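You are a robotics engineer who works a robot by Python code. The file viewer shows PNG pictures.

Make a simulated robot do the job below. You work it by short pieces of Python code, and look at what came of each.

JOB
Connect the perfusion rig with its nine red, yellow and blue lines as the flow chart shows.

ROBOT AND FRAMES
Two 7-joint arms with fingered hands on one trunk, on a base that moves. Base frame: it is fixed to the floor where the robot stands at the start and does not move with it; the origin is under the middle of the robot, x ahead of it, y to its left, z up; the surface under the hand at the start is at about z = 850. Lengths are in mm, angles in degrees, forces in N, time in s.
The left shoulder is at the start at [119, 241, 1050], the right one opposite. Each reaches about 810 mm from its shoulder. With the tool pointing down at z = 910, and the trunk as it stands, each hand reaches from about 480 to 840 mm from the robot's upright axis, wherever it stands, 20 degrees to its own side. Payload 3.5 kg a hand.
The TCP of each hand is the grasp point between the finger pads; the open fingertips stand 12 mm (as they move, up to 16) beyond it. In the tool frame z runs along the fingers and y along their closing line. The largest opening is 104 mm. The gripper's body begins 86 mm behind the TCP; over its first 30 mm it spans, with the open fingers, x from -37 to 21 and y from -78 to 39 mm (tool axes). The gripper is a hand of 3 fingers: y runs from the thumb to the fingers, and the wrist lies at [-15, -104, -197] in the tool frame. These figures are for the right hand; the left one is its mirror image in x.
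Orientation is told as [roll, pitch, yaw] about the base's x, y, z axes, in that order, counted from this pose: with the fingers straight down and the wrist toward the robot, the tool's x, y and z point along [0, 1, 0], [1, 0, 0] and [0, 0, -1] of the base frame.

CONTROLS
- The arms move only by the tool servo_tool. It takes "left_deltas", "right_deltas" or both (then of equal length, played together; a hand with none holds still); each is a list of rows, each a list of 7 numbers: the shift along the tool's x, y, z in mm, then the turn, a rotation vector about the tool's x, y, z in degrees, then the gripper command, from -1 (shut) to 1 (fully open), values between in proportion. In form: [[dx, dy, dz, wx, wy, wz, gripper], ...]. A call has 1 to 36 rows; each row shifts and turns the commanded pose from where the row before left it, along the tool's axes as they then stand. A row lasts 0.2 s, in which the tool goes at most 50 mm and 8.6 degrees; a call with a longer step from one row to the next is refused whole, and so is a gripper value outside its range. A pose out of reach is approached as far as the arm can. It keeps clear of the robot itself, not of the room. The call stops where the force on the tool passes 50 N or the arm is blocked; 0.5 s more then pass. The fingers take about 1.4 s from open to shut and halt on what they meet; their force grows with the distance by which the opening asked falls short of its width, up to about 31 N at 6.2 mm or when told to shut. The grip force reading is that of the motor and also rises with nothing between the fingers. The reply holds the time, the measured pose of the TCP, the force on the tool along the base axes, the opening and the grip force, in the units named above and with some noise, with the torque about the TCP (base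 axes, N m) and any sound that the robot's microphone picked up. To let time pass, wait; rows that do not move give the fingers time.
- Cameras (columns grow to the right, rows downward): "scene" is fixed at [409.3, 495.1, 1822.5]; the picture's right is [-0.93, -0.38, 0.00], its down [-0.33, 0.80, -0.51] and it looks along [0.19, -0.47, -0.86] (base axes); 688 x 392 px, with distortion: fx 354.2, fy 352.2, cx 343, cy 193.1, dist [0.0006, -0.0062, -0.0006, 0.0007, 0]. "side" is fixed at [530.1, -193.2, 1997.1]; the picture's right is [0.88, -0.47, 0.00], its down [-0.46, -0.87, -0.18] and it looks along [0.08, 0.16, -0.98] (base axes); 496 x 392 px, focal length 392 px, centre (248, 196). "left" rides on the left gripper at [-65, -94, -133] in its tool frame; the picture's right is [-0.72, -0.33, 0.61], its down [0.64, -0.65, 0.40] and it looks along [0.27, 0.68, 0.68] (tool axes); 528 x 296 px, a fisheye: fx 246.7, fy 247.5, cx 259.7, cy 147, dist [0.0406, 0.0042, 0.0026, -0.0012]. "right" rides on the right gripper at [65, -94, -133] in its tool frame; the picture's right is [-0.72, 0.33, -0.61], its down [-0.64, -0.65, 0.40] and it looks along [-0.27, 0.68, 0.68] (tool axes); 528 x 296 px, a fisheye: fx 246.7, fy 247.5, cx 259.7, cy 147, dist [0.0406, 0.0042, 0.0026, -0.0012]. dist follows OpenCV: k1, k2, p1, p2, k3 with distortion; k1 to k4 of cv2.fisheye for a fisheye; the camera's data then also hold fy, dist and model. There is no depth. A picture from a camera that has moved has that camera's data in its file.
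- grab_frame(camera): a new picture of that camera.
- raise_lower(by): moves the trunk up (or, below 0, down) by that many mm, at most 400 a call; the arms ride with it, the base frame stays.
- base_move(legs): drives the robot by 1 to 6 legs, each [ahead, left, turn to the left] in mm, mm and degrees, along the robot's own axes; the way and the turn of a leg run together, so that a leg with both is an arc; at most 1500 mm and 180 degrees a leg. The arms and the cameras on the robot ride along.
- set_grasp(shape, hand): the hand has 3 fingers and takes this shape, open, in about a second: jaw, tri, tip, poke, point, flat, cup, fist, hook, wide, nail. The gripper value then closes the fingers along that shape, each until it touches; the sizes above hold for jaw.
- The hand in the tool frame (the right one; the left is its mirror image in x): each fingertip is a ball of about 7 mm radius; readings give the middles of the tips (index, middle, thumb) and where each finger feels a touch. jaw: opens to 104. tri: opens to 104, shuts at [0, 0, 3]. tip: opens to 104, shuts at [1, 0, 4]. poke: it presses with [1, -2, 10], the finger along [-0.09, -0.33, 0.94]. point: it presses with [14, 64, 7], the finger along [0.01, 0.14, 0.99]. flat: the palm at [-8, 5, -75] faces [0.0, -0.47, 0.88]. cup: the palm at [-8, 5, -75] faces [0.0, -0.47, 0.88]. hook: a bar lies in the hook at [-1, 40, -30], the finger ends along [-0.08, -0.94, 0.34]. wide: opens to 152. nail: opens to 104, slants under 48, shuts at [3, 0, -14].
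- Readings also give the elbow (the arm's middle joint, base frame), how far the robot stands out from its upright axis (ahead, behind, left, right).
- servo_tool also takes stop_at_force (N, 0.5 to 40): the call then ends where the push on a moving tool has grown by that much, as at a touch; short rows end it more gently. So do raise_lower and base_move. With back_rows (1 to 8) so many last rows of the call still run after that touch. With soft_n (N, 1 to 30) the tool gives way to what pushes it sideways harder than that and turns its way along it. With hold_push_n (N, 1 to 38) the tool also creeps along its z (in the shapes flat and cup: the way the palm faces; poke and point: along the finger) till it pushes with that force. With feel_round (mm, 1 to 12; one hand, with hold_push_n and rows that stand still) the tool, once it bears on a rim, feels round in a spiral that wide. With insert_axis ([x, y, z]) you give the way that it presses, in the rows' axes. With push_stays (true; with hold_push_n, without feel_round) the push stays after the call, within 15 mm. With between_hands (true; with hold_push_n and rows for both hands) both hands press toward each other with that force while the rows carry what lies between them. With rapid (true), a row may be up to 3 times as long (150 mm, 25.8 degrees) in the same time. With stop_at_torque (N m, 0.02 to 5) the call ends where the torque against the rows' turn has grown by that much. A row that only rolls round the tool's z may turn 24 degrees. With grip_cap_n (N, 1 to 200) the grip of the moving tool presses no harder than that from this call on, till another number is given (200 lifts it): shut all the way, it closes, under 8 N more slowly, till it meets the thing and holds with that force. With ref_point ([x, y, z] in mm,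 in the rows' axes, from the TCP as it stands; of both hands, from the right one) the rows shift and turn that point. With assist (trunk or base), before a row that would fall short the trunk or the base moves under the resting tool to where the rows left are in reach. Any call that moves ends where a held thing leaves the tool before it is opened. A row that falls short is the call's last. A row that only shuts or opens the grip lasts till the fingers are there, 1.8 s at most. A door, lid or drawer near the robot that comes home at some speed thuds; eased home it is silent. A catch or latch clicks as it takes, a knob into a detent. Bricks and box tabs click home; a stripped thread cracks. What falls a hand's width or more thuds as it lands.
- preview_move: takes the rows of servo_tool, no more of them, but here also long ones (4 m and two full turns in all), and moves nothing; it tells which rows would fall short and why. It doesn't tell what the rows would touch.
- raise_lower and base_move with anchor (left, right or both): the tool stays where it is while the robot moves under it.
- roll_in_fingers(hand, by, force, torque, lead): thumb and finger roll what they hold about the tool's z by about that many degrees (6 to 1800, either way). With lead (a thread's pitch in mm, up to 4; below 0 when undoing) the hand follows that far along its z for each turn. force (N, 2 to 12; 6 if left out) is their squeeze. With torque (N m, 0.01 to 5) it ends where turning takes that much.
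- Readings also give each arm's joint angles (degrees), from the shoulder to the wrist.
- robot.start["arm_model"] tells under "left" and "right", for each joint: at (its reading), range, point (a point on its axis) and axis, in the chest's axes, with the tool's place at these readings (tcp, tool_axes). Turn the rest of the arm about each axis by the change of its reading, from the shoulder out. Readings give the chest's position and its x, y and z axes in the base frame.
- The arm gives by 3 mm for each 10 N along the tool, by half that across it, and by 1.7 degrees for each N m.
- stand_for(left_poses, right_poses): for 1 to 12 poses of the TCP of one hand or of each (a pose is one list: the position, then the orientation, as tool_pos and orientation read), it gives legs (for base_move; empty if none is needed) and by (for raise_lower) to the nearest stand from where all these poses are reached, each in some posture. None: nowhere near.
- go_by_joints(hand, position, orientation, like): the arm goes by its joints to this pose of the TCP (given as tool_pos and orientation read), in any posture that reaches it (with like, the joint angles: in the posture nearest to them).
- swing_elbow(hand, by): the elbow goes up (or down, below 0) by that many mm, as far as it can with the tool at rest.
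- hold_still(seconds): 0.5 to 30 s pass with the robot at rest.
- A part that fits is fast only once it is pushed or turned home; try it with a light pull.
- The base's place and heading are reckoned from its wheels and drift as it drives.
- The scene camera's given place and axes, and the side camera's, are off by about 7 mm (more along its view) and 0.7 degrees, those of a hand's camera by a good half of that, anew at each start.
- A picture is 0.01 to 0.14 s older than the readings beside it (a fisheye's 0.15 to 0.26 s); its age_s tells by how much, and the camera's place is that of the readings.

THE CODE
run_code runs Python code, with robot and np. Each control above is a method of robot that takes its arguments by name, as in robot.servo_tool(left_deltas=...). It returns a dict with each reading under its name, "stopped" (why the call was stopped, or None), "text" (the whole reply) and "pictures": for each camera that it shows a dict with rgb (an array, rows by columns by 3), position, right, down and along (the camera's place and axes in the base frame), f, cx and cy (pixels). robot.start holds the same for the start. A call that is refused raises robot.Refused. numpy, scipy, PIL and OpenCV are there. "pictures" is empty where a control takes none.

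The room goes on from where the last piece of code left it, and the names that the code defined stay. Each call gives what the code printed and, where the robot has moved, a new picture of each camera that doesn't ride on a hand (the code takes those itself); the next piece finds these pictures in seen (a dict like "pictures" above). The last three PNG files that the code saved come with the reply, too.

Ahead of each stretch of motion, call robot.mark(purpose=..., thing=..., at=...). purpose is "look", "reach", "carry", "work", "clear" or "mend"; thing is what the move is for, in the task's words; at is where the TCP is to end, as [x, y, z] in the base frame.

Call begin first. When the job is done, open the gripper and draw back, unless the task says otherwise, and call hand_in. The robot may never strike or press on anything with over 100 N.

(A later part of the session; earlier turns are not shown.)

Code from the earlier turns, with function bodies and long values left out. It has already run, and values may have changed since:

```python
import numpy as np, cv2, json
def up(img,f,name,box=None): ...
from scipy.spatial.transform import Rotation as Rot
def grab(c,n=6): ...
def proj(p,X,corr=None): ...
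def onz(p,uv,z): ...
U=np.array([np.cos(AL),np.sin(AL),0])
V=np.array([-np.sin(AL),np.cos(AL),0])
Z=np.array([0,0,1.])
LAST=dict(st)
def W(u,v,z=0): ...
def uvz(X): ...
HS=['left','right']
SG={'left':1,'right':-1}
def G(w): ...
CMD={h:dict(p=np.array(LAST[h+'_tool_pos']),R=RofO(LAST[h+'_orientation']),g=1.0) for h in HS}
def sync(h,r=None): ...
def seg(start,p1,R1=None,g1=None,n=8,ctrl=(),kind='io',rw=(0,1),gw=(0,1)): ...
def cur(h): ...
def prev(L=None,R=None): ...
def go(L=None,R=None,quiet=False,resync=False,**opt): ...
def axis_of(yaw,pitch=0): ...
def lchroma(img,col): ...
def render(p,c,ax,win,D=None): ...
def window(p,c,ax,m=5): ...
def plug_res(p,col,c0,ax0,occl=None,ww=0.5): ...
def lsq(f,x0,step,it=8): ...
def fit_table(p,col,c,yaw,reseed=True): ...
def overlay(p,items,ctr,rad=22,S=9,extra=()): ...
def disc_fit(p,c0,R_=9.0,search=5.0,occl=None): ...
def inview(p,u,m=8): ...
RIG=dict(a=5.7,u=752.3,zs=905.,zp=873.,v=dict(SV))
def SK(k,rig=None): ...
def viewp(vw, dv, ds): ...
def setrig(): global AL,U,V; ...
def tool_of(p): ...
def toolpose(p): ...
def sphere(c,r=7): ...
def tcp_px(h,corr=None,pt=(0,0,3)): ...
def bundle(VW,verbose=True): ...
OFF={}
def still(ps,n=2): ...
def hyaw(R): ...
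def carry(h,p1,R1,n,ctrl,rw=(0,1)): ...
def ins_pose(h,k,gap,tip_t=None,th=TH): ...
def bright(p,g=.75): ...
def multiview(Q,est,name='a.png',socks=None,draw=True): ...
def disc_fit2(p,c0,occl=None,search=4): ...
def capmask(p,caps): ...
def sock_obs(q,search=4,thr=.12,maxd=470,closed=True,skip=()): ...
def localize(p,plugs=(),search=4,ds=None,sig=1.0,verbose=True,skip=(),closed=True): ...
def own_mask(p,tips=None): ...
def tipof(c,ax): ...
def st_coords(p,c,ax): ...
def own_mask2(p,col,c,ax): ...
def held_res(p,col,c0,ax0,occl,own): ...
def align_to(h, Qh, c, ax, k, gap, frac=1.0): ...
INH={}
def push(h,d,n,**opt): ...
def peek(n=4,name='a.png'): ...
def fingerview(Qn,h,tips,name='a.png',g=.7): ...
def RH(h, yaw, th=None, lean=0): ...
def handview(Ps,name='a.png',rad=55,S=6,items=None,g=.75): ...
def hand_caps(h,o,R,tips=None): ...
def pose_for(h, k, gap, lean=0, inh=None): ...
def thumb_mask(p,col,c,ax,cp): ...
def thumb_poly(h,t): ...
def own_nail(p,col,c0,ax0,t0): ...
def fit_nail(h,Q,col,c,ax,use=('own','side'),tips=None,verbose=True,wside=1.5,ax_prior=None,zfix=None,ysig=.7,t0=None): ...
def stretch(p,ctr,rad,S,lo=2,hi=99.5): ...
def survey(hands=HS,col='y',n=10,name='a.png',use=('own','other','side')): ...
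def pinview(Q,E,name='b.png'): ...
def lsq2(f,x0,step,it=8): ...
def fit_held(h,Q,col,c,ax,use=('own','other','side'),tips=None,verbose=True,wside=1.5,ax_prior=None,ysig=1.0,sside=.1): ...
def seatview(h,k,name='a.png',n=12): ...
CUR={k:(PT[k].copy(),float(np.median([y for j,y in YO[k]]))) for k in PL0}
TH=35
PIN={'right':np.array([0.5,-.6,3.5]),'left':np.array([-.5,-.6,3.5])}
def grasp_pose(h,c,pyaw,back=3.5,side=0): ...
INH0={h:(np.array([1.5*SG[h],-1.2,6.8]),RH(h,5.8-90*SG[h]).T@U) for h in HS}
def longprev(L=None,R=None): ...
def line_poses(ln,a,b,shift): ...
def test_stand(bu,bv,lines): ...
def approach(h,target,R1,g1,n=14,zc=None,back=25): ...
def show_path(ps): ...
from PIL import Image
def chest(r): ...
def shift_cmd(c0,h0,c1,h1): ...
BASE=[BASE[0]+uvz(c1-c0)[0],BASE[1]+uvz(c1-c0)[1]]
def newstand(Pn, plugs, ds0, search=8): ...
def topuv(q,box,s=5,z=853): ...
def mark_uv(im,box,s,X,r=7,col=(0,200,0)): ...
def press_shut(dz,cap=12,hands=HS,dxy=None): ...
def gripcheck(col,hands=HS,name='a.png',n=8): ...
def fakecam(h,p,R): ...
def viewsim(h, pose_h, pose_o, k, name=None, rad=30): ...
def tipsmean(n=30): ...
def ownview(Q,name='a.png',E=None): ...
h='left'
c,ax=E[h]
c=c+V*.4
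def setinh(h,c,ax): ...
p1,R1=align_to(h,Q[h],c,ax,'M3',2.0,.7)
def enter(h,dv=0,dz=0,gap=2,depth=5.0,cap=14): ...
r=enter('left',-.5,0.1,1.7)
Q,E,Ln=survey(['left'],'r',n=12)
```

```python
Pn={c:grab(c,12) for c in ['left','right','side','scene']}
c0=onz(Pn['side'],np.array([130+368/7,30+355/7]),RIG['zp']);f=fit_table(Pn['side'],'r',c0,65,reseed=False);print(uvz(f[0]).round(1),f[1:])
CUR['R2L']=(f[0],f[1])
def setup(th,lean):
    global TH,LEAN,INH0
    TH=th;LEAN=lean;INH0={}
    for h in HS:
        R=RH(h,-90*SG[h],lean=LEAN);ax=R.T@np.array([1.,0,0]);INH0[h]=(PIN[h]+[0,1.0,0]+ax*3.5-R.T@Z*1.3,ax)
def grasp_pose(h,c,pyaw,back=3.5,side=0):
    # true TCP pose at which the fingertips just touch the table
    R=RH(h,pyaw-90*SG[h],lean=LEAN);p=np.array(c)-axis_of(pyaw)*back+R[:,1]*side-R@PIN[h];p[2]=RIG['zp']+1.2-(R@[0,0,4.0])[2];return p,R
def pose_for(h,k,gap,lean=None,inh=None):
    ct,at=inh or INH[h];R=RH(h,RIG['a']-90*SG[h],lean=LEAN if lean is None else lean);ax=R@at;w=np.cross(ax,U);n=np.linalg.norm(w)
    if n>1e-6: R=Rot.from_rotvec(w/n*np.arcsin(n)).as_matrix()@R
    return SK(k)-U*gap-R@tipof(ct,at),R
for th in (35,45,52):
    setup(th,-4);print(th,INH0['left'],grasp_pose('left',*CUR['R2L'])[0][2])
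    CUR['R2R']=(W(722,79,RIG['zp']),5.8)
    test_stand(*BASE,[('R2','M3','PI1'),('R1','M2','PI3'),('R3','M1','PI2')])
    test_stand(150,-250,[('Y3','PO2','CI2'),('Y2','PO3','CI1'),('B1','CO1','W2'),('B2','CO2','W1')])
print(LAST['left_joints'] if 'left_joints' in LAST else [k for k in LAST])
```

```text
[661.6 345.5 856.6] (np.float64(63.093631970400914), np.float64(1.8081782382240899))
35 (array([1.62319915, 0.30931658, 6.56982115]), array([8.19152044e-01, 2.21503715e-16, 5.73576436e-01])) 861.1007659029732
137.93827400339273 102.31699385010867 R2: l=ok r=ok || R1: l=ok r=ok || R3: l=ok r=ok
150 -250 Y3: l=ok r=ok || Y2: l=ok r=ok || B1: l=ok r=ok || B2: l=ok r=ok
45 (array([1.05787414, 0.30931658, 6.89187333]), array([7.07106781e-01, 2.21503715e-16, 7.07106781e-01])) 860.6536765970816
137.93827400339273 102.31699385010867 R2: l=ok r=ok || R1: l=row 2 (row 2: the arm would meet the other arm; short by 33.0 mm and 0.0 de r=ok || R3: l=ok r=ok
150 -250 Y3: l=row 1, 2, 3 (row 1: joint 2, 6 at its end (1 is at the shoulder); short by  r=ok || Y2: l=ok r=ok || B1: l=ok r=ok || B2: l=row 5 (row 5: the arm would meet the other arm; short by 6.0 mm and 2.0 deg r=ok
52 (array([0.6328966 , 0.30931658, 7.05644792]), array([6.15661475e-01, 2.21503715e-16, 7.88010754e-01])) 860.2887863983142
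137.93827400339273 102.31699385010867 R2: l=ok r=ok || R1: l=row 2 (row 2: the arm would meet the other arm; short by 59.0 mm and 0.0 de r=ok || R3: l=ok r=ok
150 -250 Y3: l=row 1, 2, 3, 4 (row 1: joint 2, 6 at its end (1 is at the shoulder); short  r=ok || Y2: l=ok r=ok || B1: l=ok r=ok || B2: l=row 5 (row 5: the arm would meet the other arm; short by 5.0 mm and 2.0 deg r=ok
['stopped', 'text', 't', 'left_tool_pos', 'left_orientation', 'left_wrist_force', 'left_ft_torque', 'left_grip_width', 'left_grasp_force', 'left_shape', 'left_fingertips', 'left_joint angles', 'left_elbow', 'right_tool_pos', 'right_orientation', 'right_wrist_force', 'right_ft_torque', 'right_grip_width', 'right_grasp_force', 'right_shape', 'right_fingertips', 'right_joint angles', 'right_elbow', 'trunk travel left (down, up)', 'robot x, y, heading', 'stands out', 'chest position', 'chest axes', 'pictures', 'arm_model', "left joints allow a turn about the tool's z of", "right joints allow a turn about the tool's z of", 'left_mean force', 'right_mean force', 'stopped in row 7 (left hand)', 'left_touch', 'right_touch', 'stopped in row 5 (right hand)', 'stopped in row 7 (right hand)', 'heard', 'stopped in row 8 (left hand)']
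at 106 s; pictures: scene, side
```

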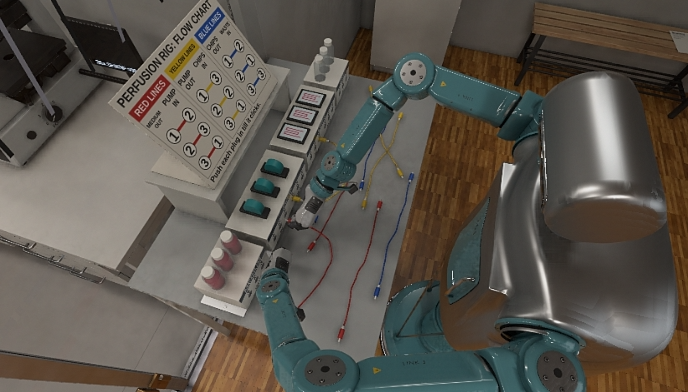

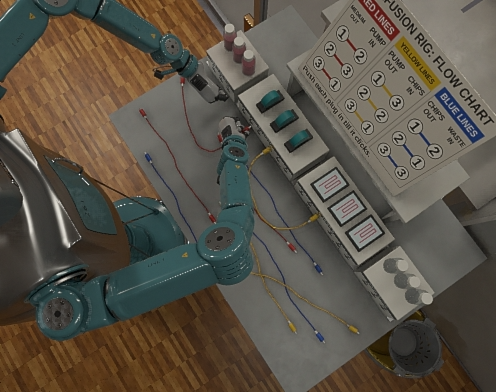

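```python
setup(45,-4)
OFF['left']=np.array([3.4,-1.5,0.2]);OFF['right']=np.array([4.2,-0.2,0.6]);sync('left')
gl=grasp_pose('left',*CUR['R2L'])
robot.mark(purpose='mend',thing='red plug that slipped out: pick it up again',at=list(map(float,gl[0])))
CMD['left']['g']=-1
pl=seg(cur('left'),gl[0]+Z*16-OFF['left'],gl[1],G(24),10,[CMD['left']['p']+W(-35,10,10),gl[0]+W(0,-10,45)-OFF['left']],'io',(.05,.95),(0,.5))
p=CMD['right']['p'].copy();p[2]=862.3-OFF['right'][2]
pr=seg(cur('right'),p,None,None,8,[p+Z*8])
show_path(pl);_=prev(still(pl),still(pr))
r=go(still(pl),still(pr),grip_cap_n=6)
Q={h:localize(grab(h,10))['q'] for h in HS}
c,yaw,e=fit_table(Q['left'],'r',*CUR['R2L'],reseed=False);print(uvz(c).round(1),yaw,e)
handview(Q,'a.png',rad=60,S=6,items={'left':[(c,axis_of(yaw))]})
for h in HS: print(h,uvz(toolpose(Q[h])[0]).round(1),(toolpose(Q[h])[0]-CMD[h]['p']).round(1))
```

```text
[[722, 229, 899, -84], [713, 236, 901, -78], [702, 247, 903, -71], [691, 264, 903, -64], [679, 284, 902, -56], [669, 304, 898, -47], [662, 321, 894, -40], [658, 333, 888, -33], [656, 340, 882, -28], [656, 342, 876, -27]]
left_deltas 12 max step 23.0 8.4
right_deltas 12 max step 10.1 0.0
every row is in reach
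left fingertips at the last pose, as now bent (base frame): [[620.0, 405.0, 873.0], [597.0, 384.0, 917.0], [611.0, 410.0, 875.0]]
right fingertips at the last pose, as now bent (base frame): [[703.0, 165.0, 858.0], [679.0, 149.0, 911.0], [706.0, 145.0, 860.0]]
t 108.1 stopped: None
  left [[616.8, 405.8, 878.0], [44.9, -4.0, -27.0], [0.2, 0.3, -0.3], 24.1, 0.0]
  right [[701.6, 154.9, 863.4], [-35.1, -0.1, 95.9], [-0.1, -0.8, 2.4], 0.0, 2.5]
  extra {'left_mean force': [0.44, -0.2, -0.58], 'right_mean force': [-0.18, -0.17, 1.6], 'right_touch': [[1.4, 5.4, 6.1], None, [0.2, -5.0, 6.1]], "left joints allow a turn about the tool's z of": [230.0, -180.0], "right joints allow a turn about the tool's z of": [120.0, -20.0]}
left dv [-0.09 -1.18  0.23 -0.01 -0.01 -0.05] {'M2': [0.01, -0.0, 0.12], 'M3': [-0.02, -0.01, 0.12]}
nothing seen
[662.7 345.5 856.6] 60.70550042684271 1.177397453653047
left [658.8 339.7 877.5] [ 3.3 -2.3  1. ]
right [716.2  83.  864.4] [2.9 2.5 2.7]
at 109 s; pictures: scene, side, a.png
```

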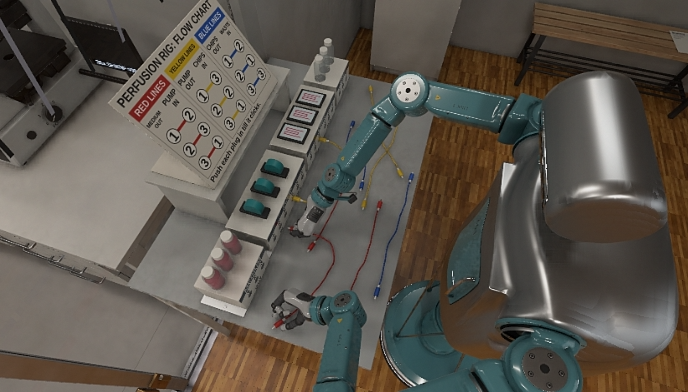

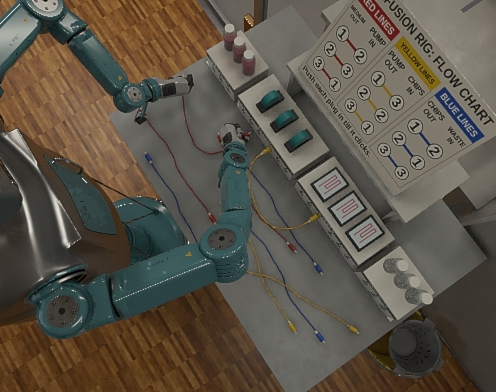

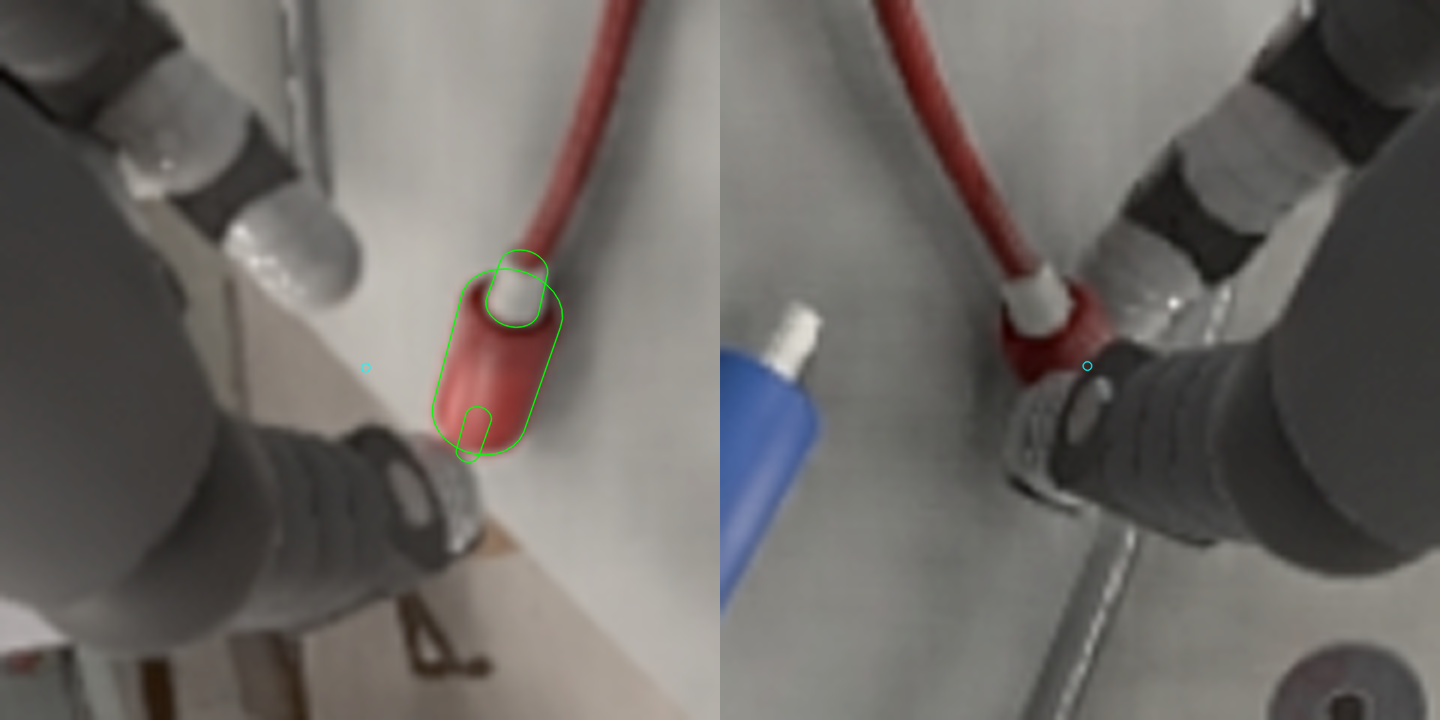

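```python
CUR['R2L']=(c,(yaw*2+CUR['R2L'][1])/3);OFF['left']=toolpose(Q['left'])[0]-CMD['left']['p'];OFF['left'][2]=.6
gl=grasp_pose('left',*CUR['R2L'])
pin=CMD['right']['p']+OFF['right']+CMD['right']['R']@(PIN['right']+[0,.6,0])
gr=grasp_pose('right',pin+U*3.5,RIG['a'])
GP={'left':gl,'right':gr}
pl=seg(cur('left'),gl[0]-OFF['left']-Z*1.8,gl[1],G(19),5,[gl[0]-OFF['left']+Z*5],gw=(0,.5))
p,R,g=cur('right');pr=[(p,R,G(14))];pr+=seg(pr[-1],gr[0]-OFF['right']-Z*1.8,gr[1],None,3)
r=go(still(pl),still(pr))
for h in HS: print(h,r[h+'_fingertips'],r.get(h+'_touch'))
Q={h:localize(grab(h,10))['q'] for h in HS}
handview(Q,'a.png',rad=60,S=6,items={h:[(toolpose(Q[h])[0]+toolpose(Q[h])[1]@INH0[h][0],toolpose(Q[h])[1]@INH0[h][1])] for h in HS})
for h in HS: print(h,uvz(toolpose(Q[h])[0]).round(1),(toolpose(Q[h])[0]-CMD[h]['p']).round(1))
```

```text
t 110.5 stopped: None
  left [[616.2, 404.1, 861.9], [45.0, -3.9, -28.3], [0.9, -1.0, 4.7], 18.4, 0.1]
  right [[701.8, 154.2, 861.7], [-45.1, -4.1, 95.7], [0.5, -0.2, 4.8], 14.7, 0.1]
  extra {'left_mean force': [-0.09, -1.24, 3.73], 'left_touch': [None, None, [-1.5, -20.6, 12.5]], 'right_mean force': [0.16, -0.3, 2.27], 'right_touch': [None, None, [1.7, -18.9, 12.0]], "left joints allow a turn about the tool's z of": [230.0, -180.0], "right joints allow a turn about the tool's z of": [70.0, -30.0]}
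left [[0.1, 16.2, 4.1], [8.4, -2.9, -46.8], [0.8, -15.9, 3.2]] [None, None, [-1.5, -20.6, 12.5]]
right [[0.0, 14.2, 4.1], [-9.2, -4.0, -47.9], [-1.0, -16.2, 3.2]] [None, None, [1.7, -18.9, 12.0]]
left dv [-0.33 -0.71  0.17  0.01 -0.01 -0.03] {'M2': [-0.08, 0.12, 0.25], 'M3': [0.02, -0.04, 0.12]}
right dv [ 1.89 -0.7   0.31  0.02 -0.01 -0.1 ] {'M1': [0.01, 0.02, 0.2], 'M2': [0.0, 0.15, 0.29]}
left [659.8 339.2 861.1] [ 3.4 -3.8  2.9]
right [717.   81.9 861.1] [4.4 1.1 2.9]
at 110 s; pictures: scene, side, a.png
```

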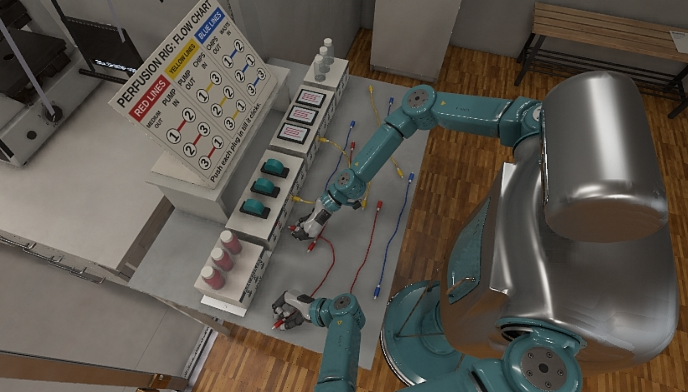

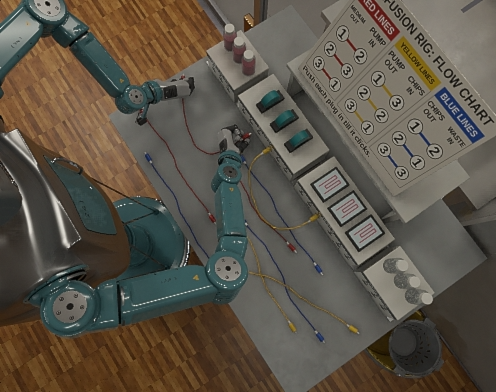

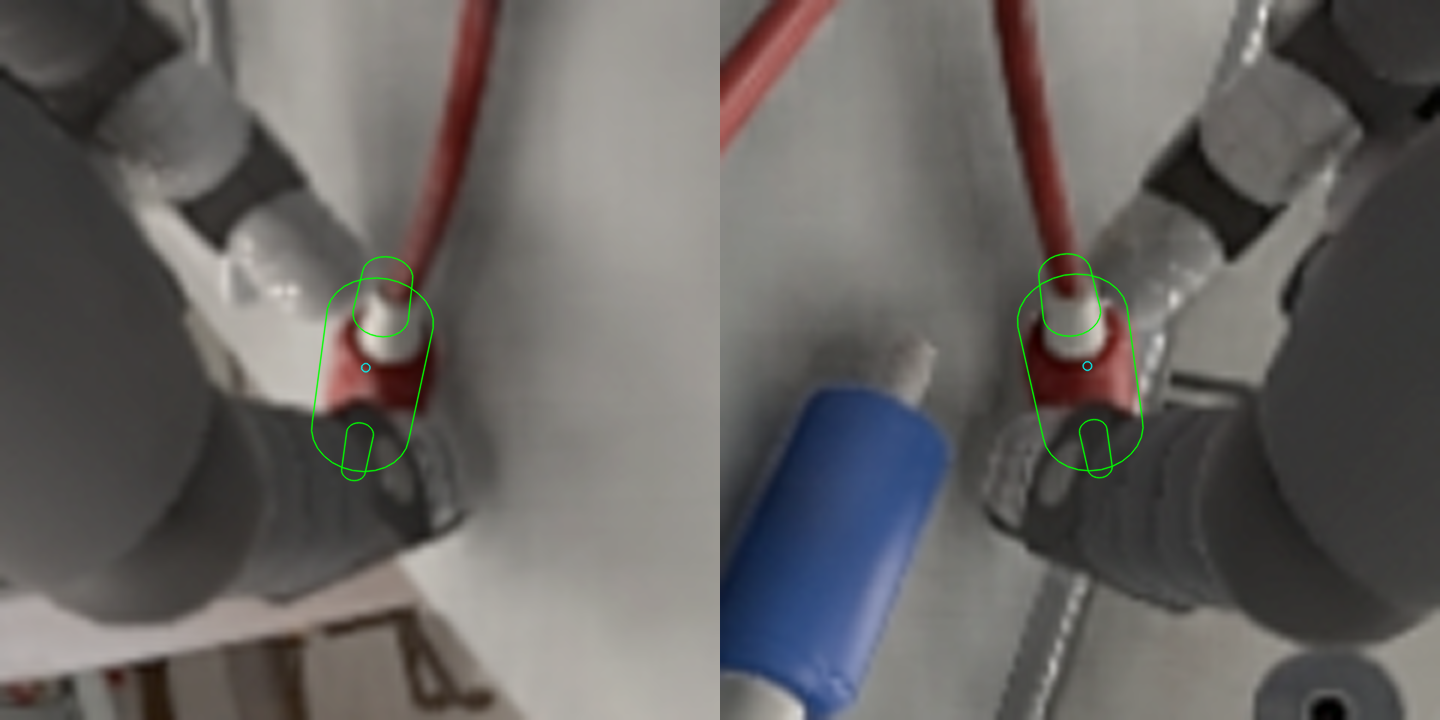

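```python
Qs=grab('side',12);Qc=grab('scene',12);rows=[]
CUR['R2R']=(pin*[1,1,0]+U*3.5+Z*RIG['zp'],RIG['a'])
for h,k in (('left','R2L'),('right','R2R')):
    c,ax=CUR[k][0],axis_of(CUR[k][1]);rr=[]
    for q,rad in ((Q[h],26),(Qs,12),(Qc,12)):
        for it_ in ([[],[(c,ax)]] if q is not Q[h] else [[(c,ax)]]):
            rr.append(cv2.resize(overlay(bright(q),it_,proj(q,c),rad,int(190/rad)),(310,310)))
    rows.append(np.hstack(rr))
    o,R=toolpose(Q[h]);tp=LAST[h+'_fingertips'];m=o+R@(np.array(tp[0])+tp[2])/2;print(h,'pinch along',((m-c)@ax).round(1),'lat',((m-c)@R[:,1]).round(1),'z',(m-c)[2].round(1))
Image.fromarray(np.vstack(rows)).save('a.png')
```

```text
left pinch along -3.9 lat 1.6 z 2.3
right pinch along -2.4 lat 1.0 z 2.2
at 110 s; pictures: a.png
```

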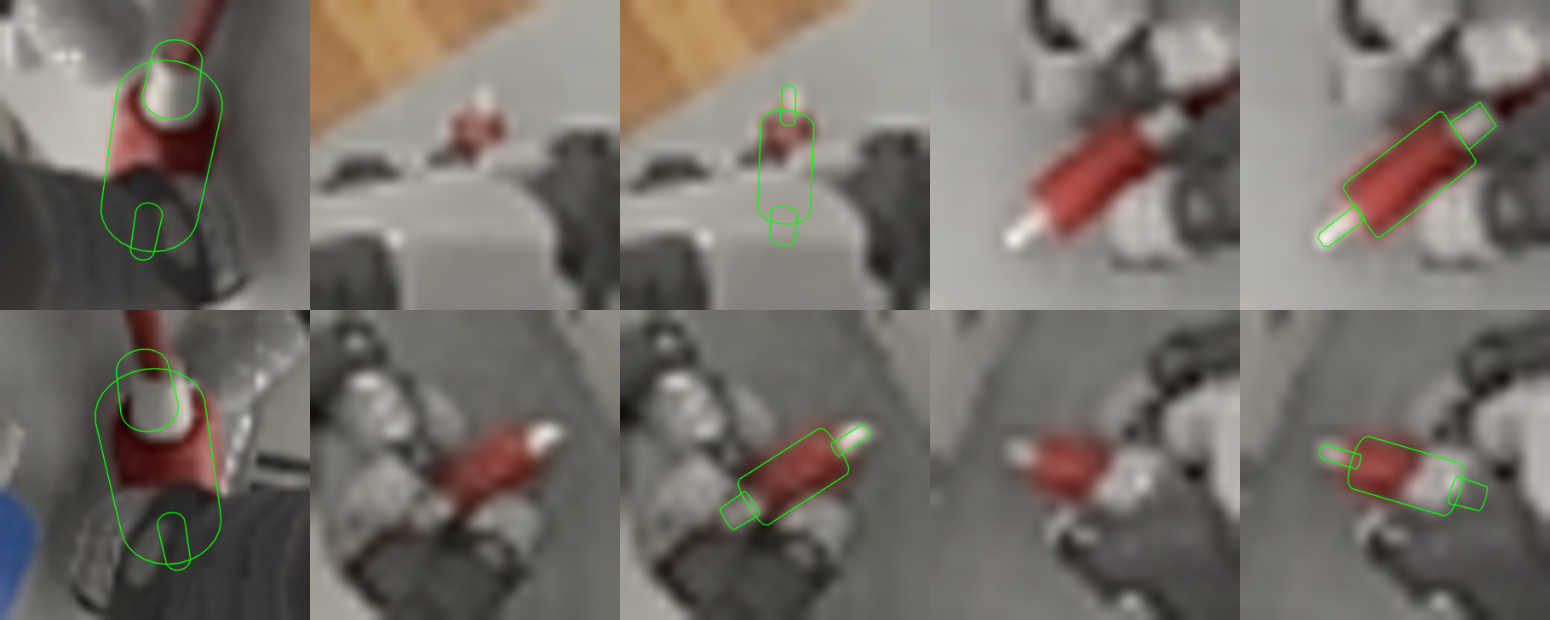

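```python
setup(45,-1)
ps={}
for h in HS:
    p,R,g=cur(h);R1=RH(h,hyaw(R),lean=LEAN);p1=p-Z*1.2
    ps[h]=[(p1,R1,g),(p1,R1,-1.0),(p1,R1,-1.0),(p1,R1,-1.0),(p1,R1,-1.0)]
    print(h,hyaw(R),np.degrees(Rot.from_matrix(R.T@R1).as_rotvec()).round(1))
r=go(ps['left'],ps['right'],grip_cap_n=10)
for h in HS: print(h,r[h+'_fingertips'],r.get(h+'_touch'))
Q={h:localize(grab(h,10))['q'] for h in HS};ownview(Q)
for h in HS: print(h,uvz(toolpose(Q[h])[0]).round(1),(toolpose(Q[h])[0]-CMD[h]['p']).round(1))
```

```text
left -28.498455725304552 [2.1 0.  2.1]
right 95.81719979543965 [ 2.1  0.  -2.1]
t 112.4 stopped: None
  left [[618.8, 406.0, 861.5], [45.0, -1.5, -28.5], [0.4, -0.8, 7.0], 5.8, 9.9]
  right [[700.6, 154.8, 860.6], [-45.1, -1.5, 95.9], [0.9, 2.0, 4.3], 8.1, 10.3]
  extra {'left_mean force': [0.5, -1.0, 5.54], 'left_touch': [[-2.7, 11.1, 8.0], None, [-0.5, -4.1, 3.8]], 'right_mean force': [0.64, 0.87, 3.89], 'right_touch': [[0.9, 9.3, 6.7], None, [0.1, -5.7, 2.9]], "left joints allow a turn about the tool's z of": [220.0, -170.0], "right joints allow a turn about the tool's z of": [80.0, -30.0]}
left [[-0.3, 12.2, 5.5], [8.8, -3.0, -51.9], [1.6, -9.2, 3.3]] [[-2.7, 11.1, 8.0], None, [-0.5, -4.1, 3.8]]
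right [[0.7, 11.7, 4.1], [-8.8, -2.7, -55.7], [-1.0, -11.1, 2.6]] [[0.9, 9.3, 6.7], None, [0.1, -5.7, 2.9]]
left dv [-0.1  -0.87 -0.06 -0.    0.   -0.04] {'M3': [-0.0, -0.01, 0.12]}
right dv [ 0.15 -2.5  -0.51  0.02  0.02 -0.02] {'M1': [0.2, -0.2, 0.41], 'PI3': [-0.04, 0.05, 0.19]}
left [662.  339.1 860.7] [ 5.6 -3.7  3.7]
right [716.7  81.6 860.1] [4.1 0.9 3.1]
at 112 s; pictures: scene, side, a.png
```

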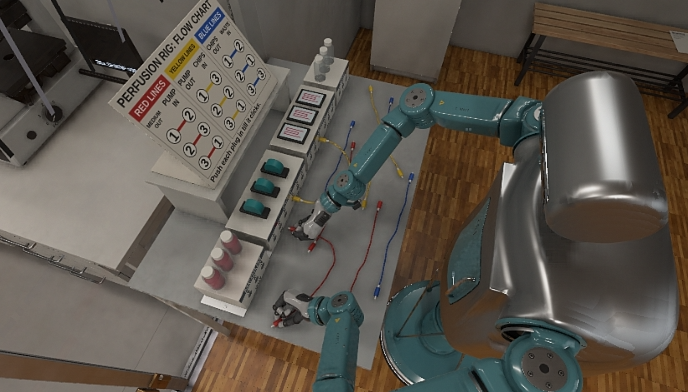

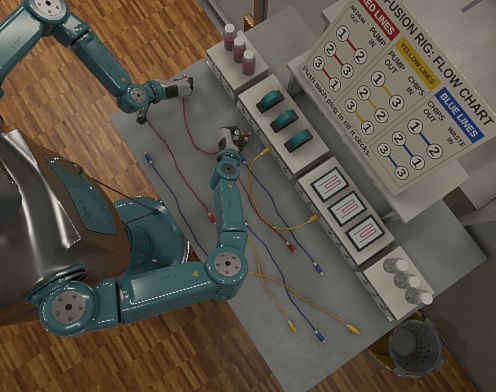

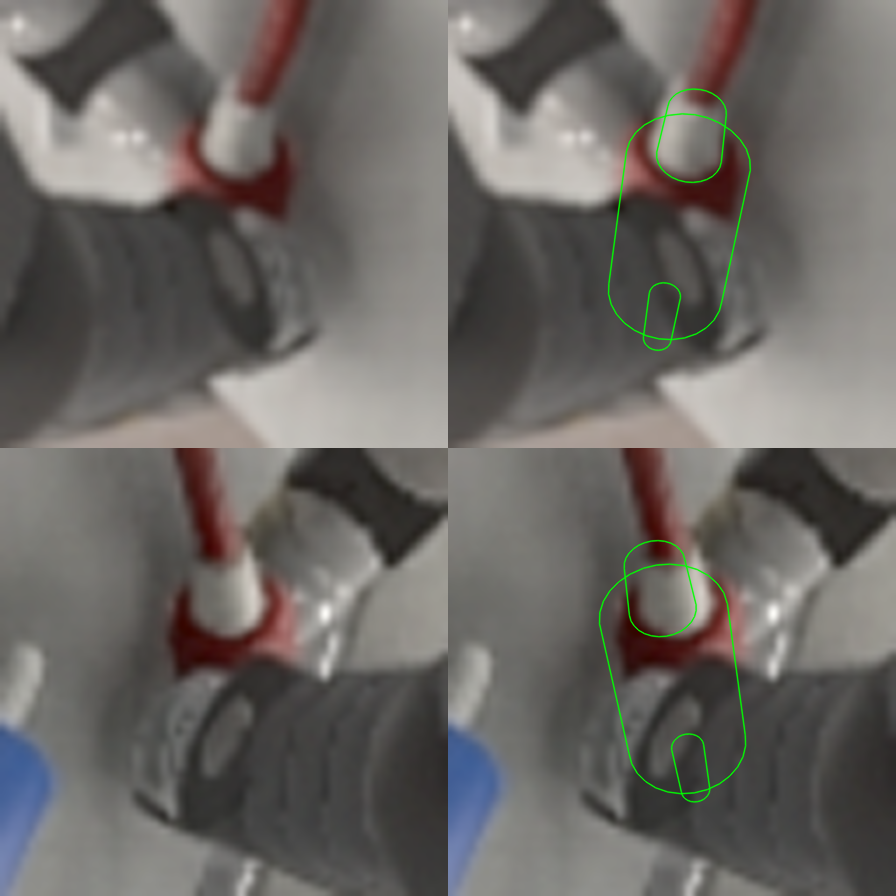

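```python
for h in HS:
    ct,at=INH0[h];up_=RH(h,0,lean=LEAN).T@Z;INH0[h]=(ct+up_*.8,at);INH[h]=INH0[h]
pL=pose_for('left','M3',5);pR=pose_for('right','PI1',5)
ims=[viewsim('left',pL,(pR[0]+W(du,dv,dz),pR[1]),'M3') for du,dv,dz in [(-7,-40,0),(-7,-50,0),(-7,-60,0),(-7,-50,15),(-7,-60,20)]]
ims2=[viewsim('right',pR,(pL[0]+W(du,dv,dz),pL[1]),'PI1') for du,dv,dz in [(-10,20,30),(-10,40,30),(-20,40,30),(-10,60,30),(-30,60,30)]]
Image.fromarray(np.vstack([np.hstack(ims),np.hstack(ims2)])).save('a.png')
```

```text
px [287. 128.] dist 288.0 dir [ 0.62  0.76 -0.17]
px [289. 123.] dist 296.0 dir [ 0.6   0.78 -0.17]
px [291. 118.] dist 303.0 dir [ 0.59  0.79 -0.16]
px [277. 121.] dist 298.0 dir [ 0.6   0.77 -0.22]
px [275. 116.] dist 307.0 dir [ 0.58  0.78 -0.23]
px [259. 132.] dist 282.0 dir [ 0.64 -0.71 -0.28]
px [254. 122.] dist 296.0 dir [ 0.61 -0.74 -0.27]
px [254. 128.] dist 303.0 dir [ 0.63 -0.73 -0.26]
px [250. 112.] dist 311.0 dir [ 0.58 -0.77 -0.26]
px [249. 125.] dist 324.0 dir [ 0.62 -0.74 -0.25]
at 112 s; pictures: a.png
```

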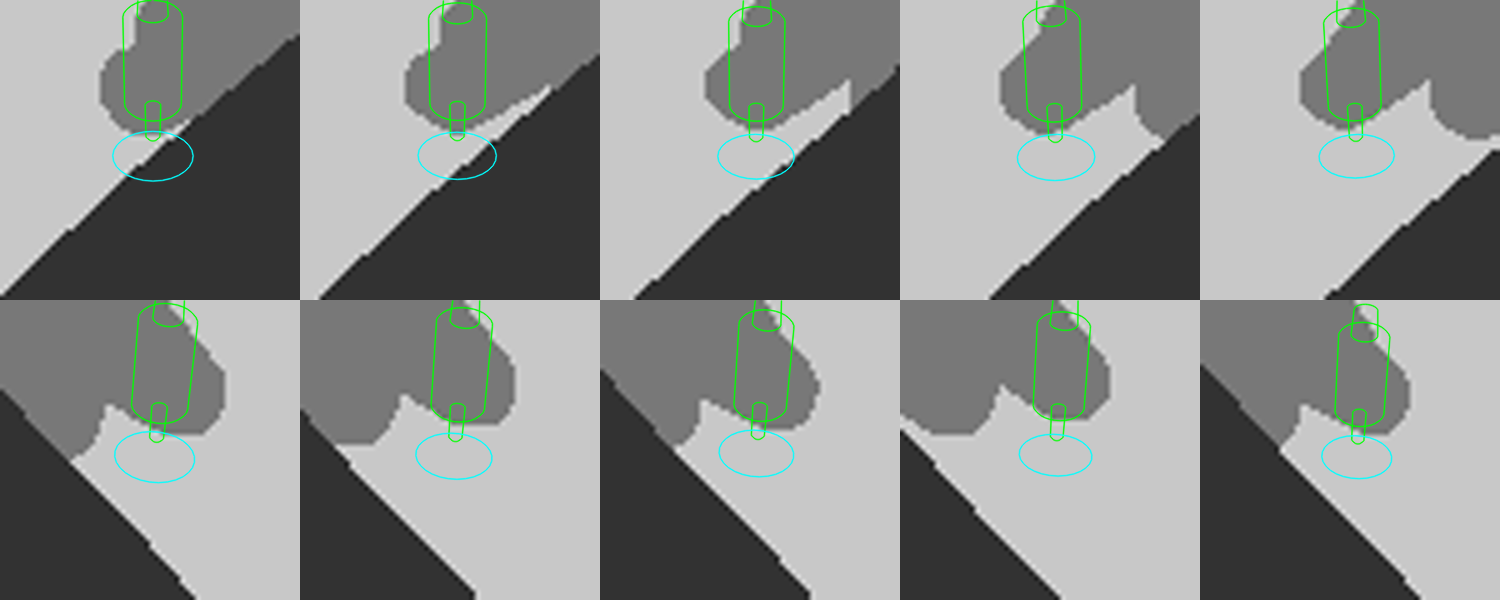

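```python
OFF['left']=np.array([3.6,-1.6,0.2]);OFF['right']=np.array([4.0,0.3,0.6])
pL=pose_for('left','M3',7);pR=pose_for('right','PI1',12);pRw=(pR[0]+W(0,-55,12),pR[1])
robot.mark(purpose='carry',thing='red line to MEDIUM OUT 3',at=list(map(float,pL[0])))
pl=seg(cur('left'),pL[0]-OFF['left'],pL[1],None,12,[CMD['left']['p']+Z*45,pL[0]-OFF['left']+W(-55,15,8),pL[0]-OFF['left']+W(-30,0,0)],'io',(.1,.9))
pr=seg(cur('right'),pRw[0]-OFF['right'],pRw[1],None,8,[CMD['right']['p']+Z*40])
show_path(pl);_=prev(still(pl),still(pr))
r=go(still(pl),still(pr))
for h in HS: print(h,r[h+'_fingertips'],r.get(h+'_touch'))
Q,E,Ln=survey(['left'],'r',n=14);pinview(Q,E);ownview(Q,'c.png',E)
```

```text
[[657, 342, 865, -28], [657, 336, 875, -30], [659, 325, 883, -35], [661, 308, 890, -42], [665, 288, 895, -49], [671, 268, 897, -56], [679, 251, 898, -64], [687, 239, 897, -71], [696, 232, 896, -77], [705, 228, 895, -83], [713, 226, 895, -84], [719, 226, 895, -84]]
left_deltas 14 max step 20.8 7.4
right_deltas 14 max step 9.1 0.0
every row is in reach
left fingertips at the last pose, as now bent (base frame): [[694.0, 285.0, 892.0], [659.0, 297.0, 940.0], [692.0, 306.0, 894.0]]
right fingertips at the last pose, as now bent (base frame): [[702.0, 168.0, 905.0], [670.0, 150.0, 953.0], [705.0, 146.0, 906.0]]
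t 115.3 stopped: None
  left [[691.1, 295.7, 896.3], [45.1, -1.2, -84.1], [0.5, -0.5, 0.9], 4.2, 4.3]
  right [[700.4, 157.5, 908.5], [-44.8, -1.3, 95.7], [-0.3, -0.2, 0.1], 6.7, 5.0]
  extra {'left_mean force': [-0.31, -0.39, -0.08], 'left_touch': [[-2.0, 8.3, 6.3], None, [-1.5, -5.4, 4.6]], 'right_mean force': [-0.4, -0.09, -0.1], 'right_touch': [[1.6, 5.7, 4.4], None, [0.2, -6.5, 4.0]], "left joints allow a turn about the tool's z of": [240.0, -190.0], "right joints allow a turn about the tool's z of": [120.0, -30.0]}
left [[-0.3, 12.2, 5.5], [9.5, -2.7, -56.5], [1.5, -10.6, 2.5]] [[-2.0, 8.3, 6.3], None, [-1.5, -5.4, 4.6]]
right [[0.7, 11.7, 4.1], [-9.6, -2.6, -57.2], [-0.8, -12.8, 2.2]] [[1.6, 5.7, 4.4], None, [0.2, -6.5, 4.0]]
left dv [-0.6  -0.43  1.02  0.02 -0.02 -0.08] {'M2': [-0.01, 0.0, 0.13], 'PI2': [-0.07, 0.04, 0.25], 'PI3': [-0.05, -0.05, 0.44], 'PO3': [0.13, -0.19, 0.29]}
right dv [ 1.1  -2.71  0.15 -0.02 -0.02 -0.07] {'M3': [-0.01, 0.0, 0.23], 'PI3': [-0.01, 0.04, 0.18]}
left rigid prediction [-7.8 -0.6  0.9]
left in tool [1.4 2.4 8.6] yaw -5.5 pitch 4.9 tips above axis 3.0 along -3.7 e 0.79 shifts [-0.71 -0.2  -0.08  0.07 -0.21 -0.13]
   tip-socket M3 [-6.5 -4.6  0.9] off [ 2.9 -2.2  1. ]
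at 115 s; pictures: scene, side, a.png, b.png, c.png
```

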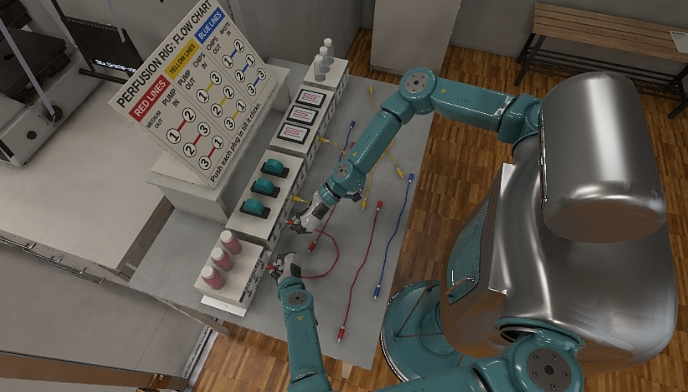

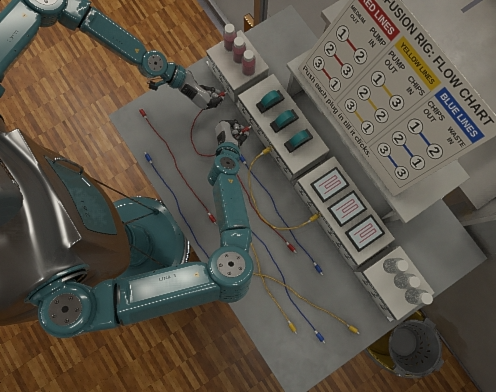

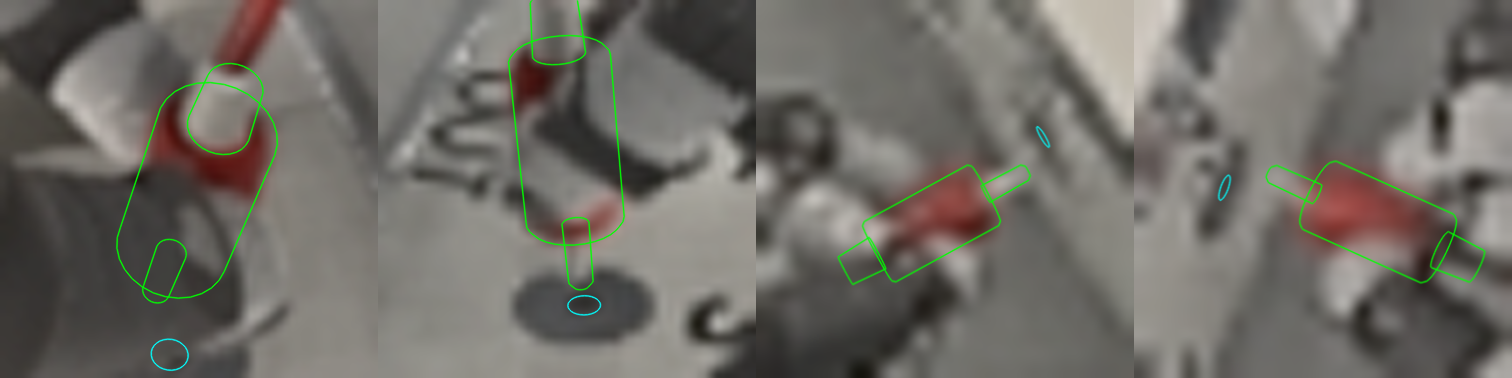

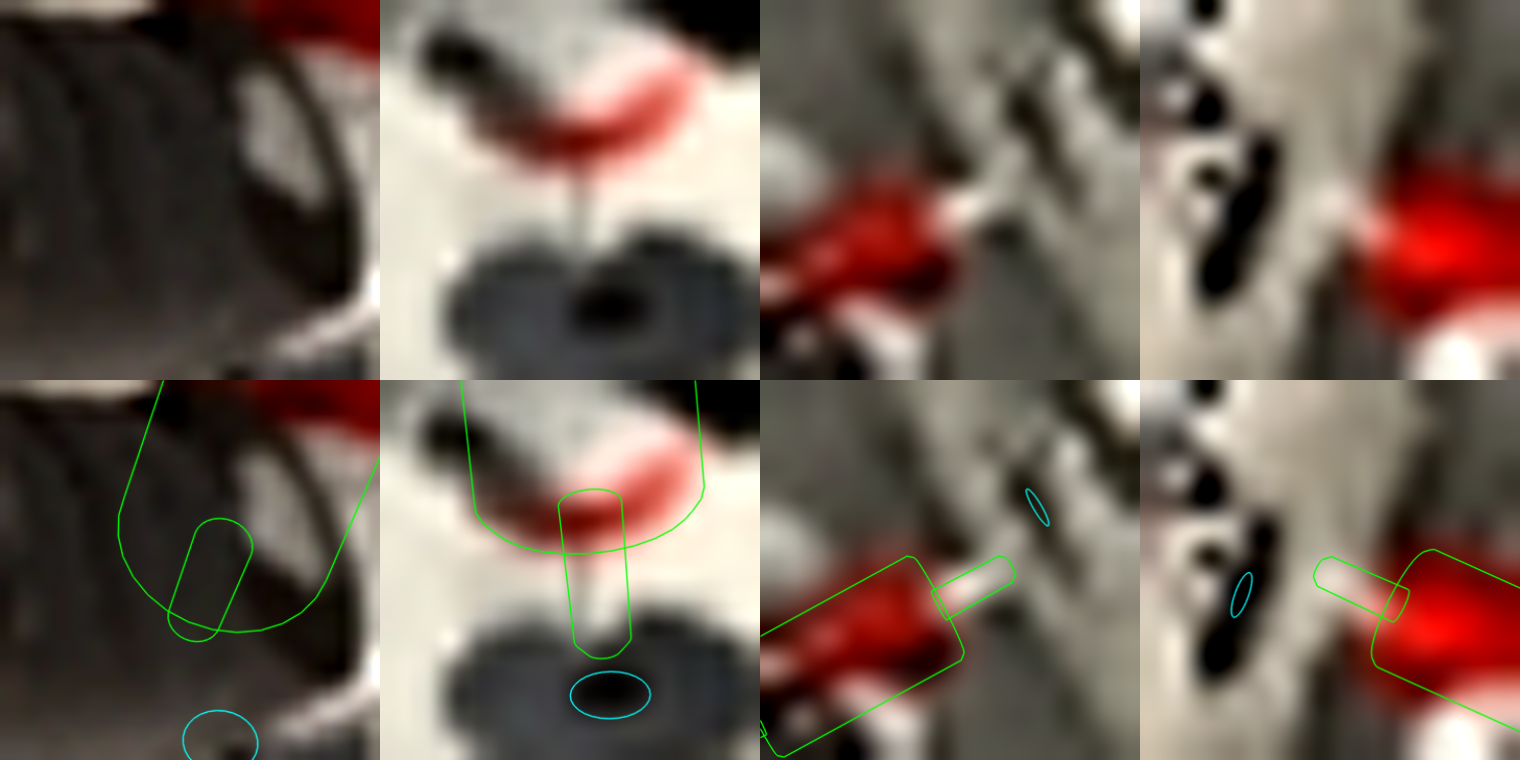

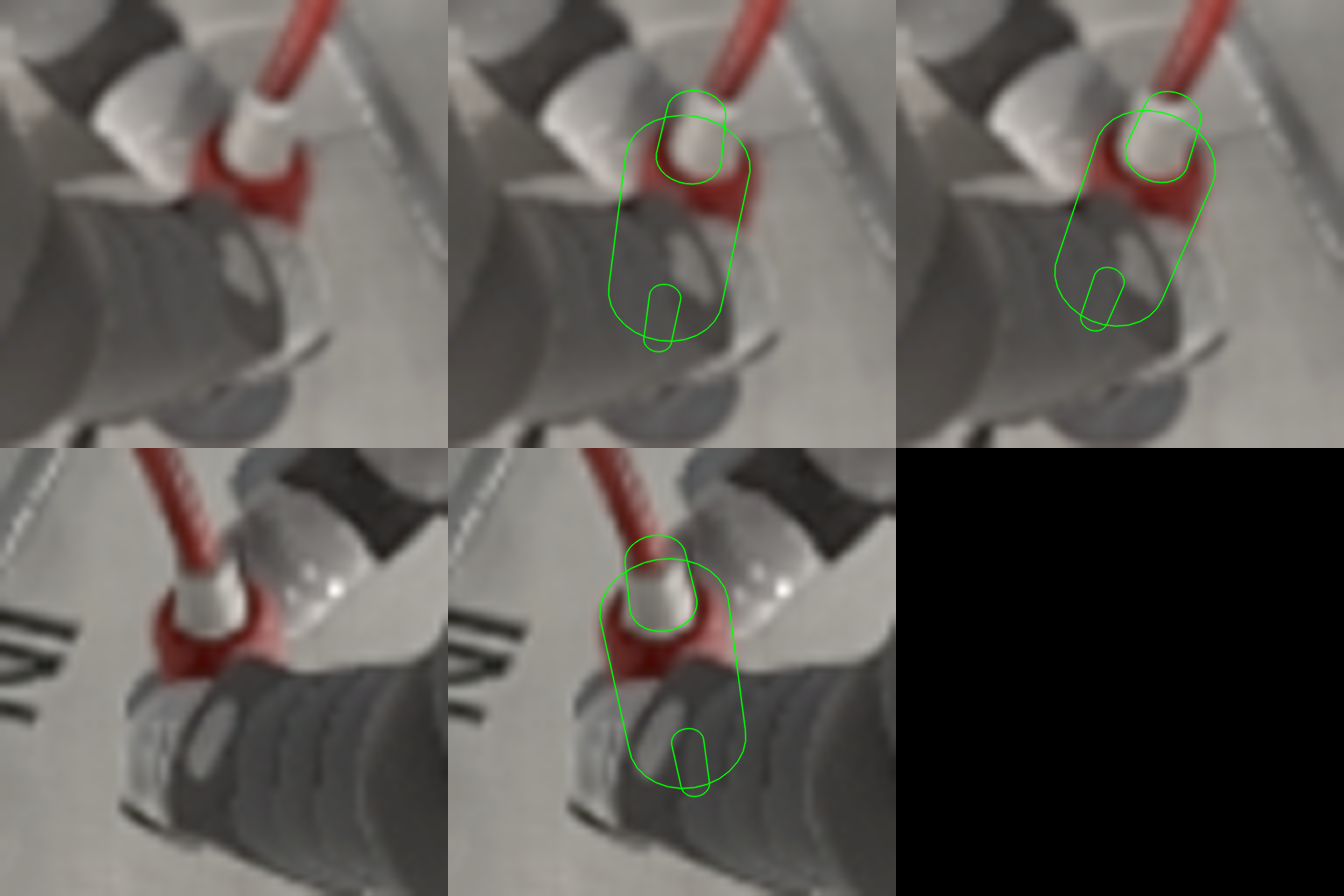

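```python
h='left';c,ax=E[h];c=c+V*.4;setinh(h,c,ax)
p1,R1=align_to(h,Q[h],c,ax,'M3',2.0,.8)
robot.mark(purpose='work',thing='red plug into MEDIUM OUT 3',at=list(map(float,p1+U*12)))
r=go(still(seg(cur(h),p1,R1,None,3)),None)
print(r['left_fingertips'])
Q,E,Ln=survey(['left'],'r',n=14);pinview(Q,E)
```

```text
t 116.4 stopped: None
  left [[695.5, 299.0, 895.9], [41.0, -0.8, -79.6], [-0.2, 0.7, 0.4], 4.2, 5.0]
  right [[700.4, 157.6, 908.4], [-44.8, -1.3, 95.7], [-0.5, 0.6, -0.3], 6.7, 4.4]
  extra {'left_mean force': [0.08, 0.68, -0.04], 'left_touch': [[-2.3, 8.0, 6.5], None, [-1.0, -5.0, 4.9]], 'right_mean force': [0.29, 0.01, -0.15], 'right_touch': [[0.7, 6.2, 5.5], None, [0.4, -5.9, 4.2]], "left joints allow a turn about the tool's z of": [250.0, -240.0]}
[[-0.3, 12.2, 5.5], [9.5, -2.7, -56.5], [1.5, -10.6, 2.5]]
left dv [-0.55 -2.26 -0.13 -0.02  0.01 -0.12] {'M2': [-0.04, -0.02, 0.14], 'PI2': [0.07, 0.01, 0.12], 'PO3': [-0.26, -0.14, 0.25]}
right dv [ 1.05 -2.92  0.13 -0.01 -0.01 -0.07] {'M3': [0.03, 0.02, 0.39], 'PI3': [-0.01, 0.05, 0.19]}
left rigid prediction [-2.1  0.  -0.5]
left in tool [1.2 1.3 8.7] yaw 1.5 pitch -1.7 tips above axis 3.0 along -3.7 e 0.77 shifts [-0.16 -0.59 -0.01  0.04 -0.12 -0.14]
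   tip-socket M3 [-2.2  1.7 -1.6] off [ 2.8 -2.2  0.6]
at 116 s; pictures: scene, side, a.png, b.png
```

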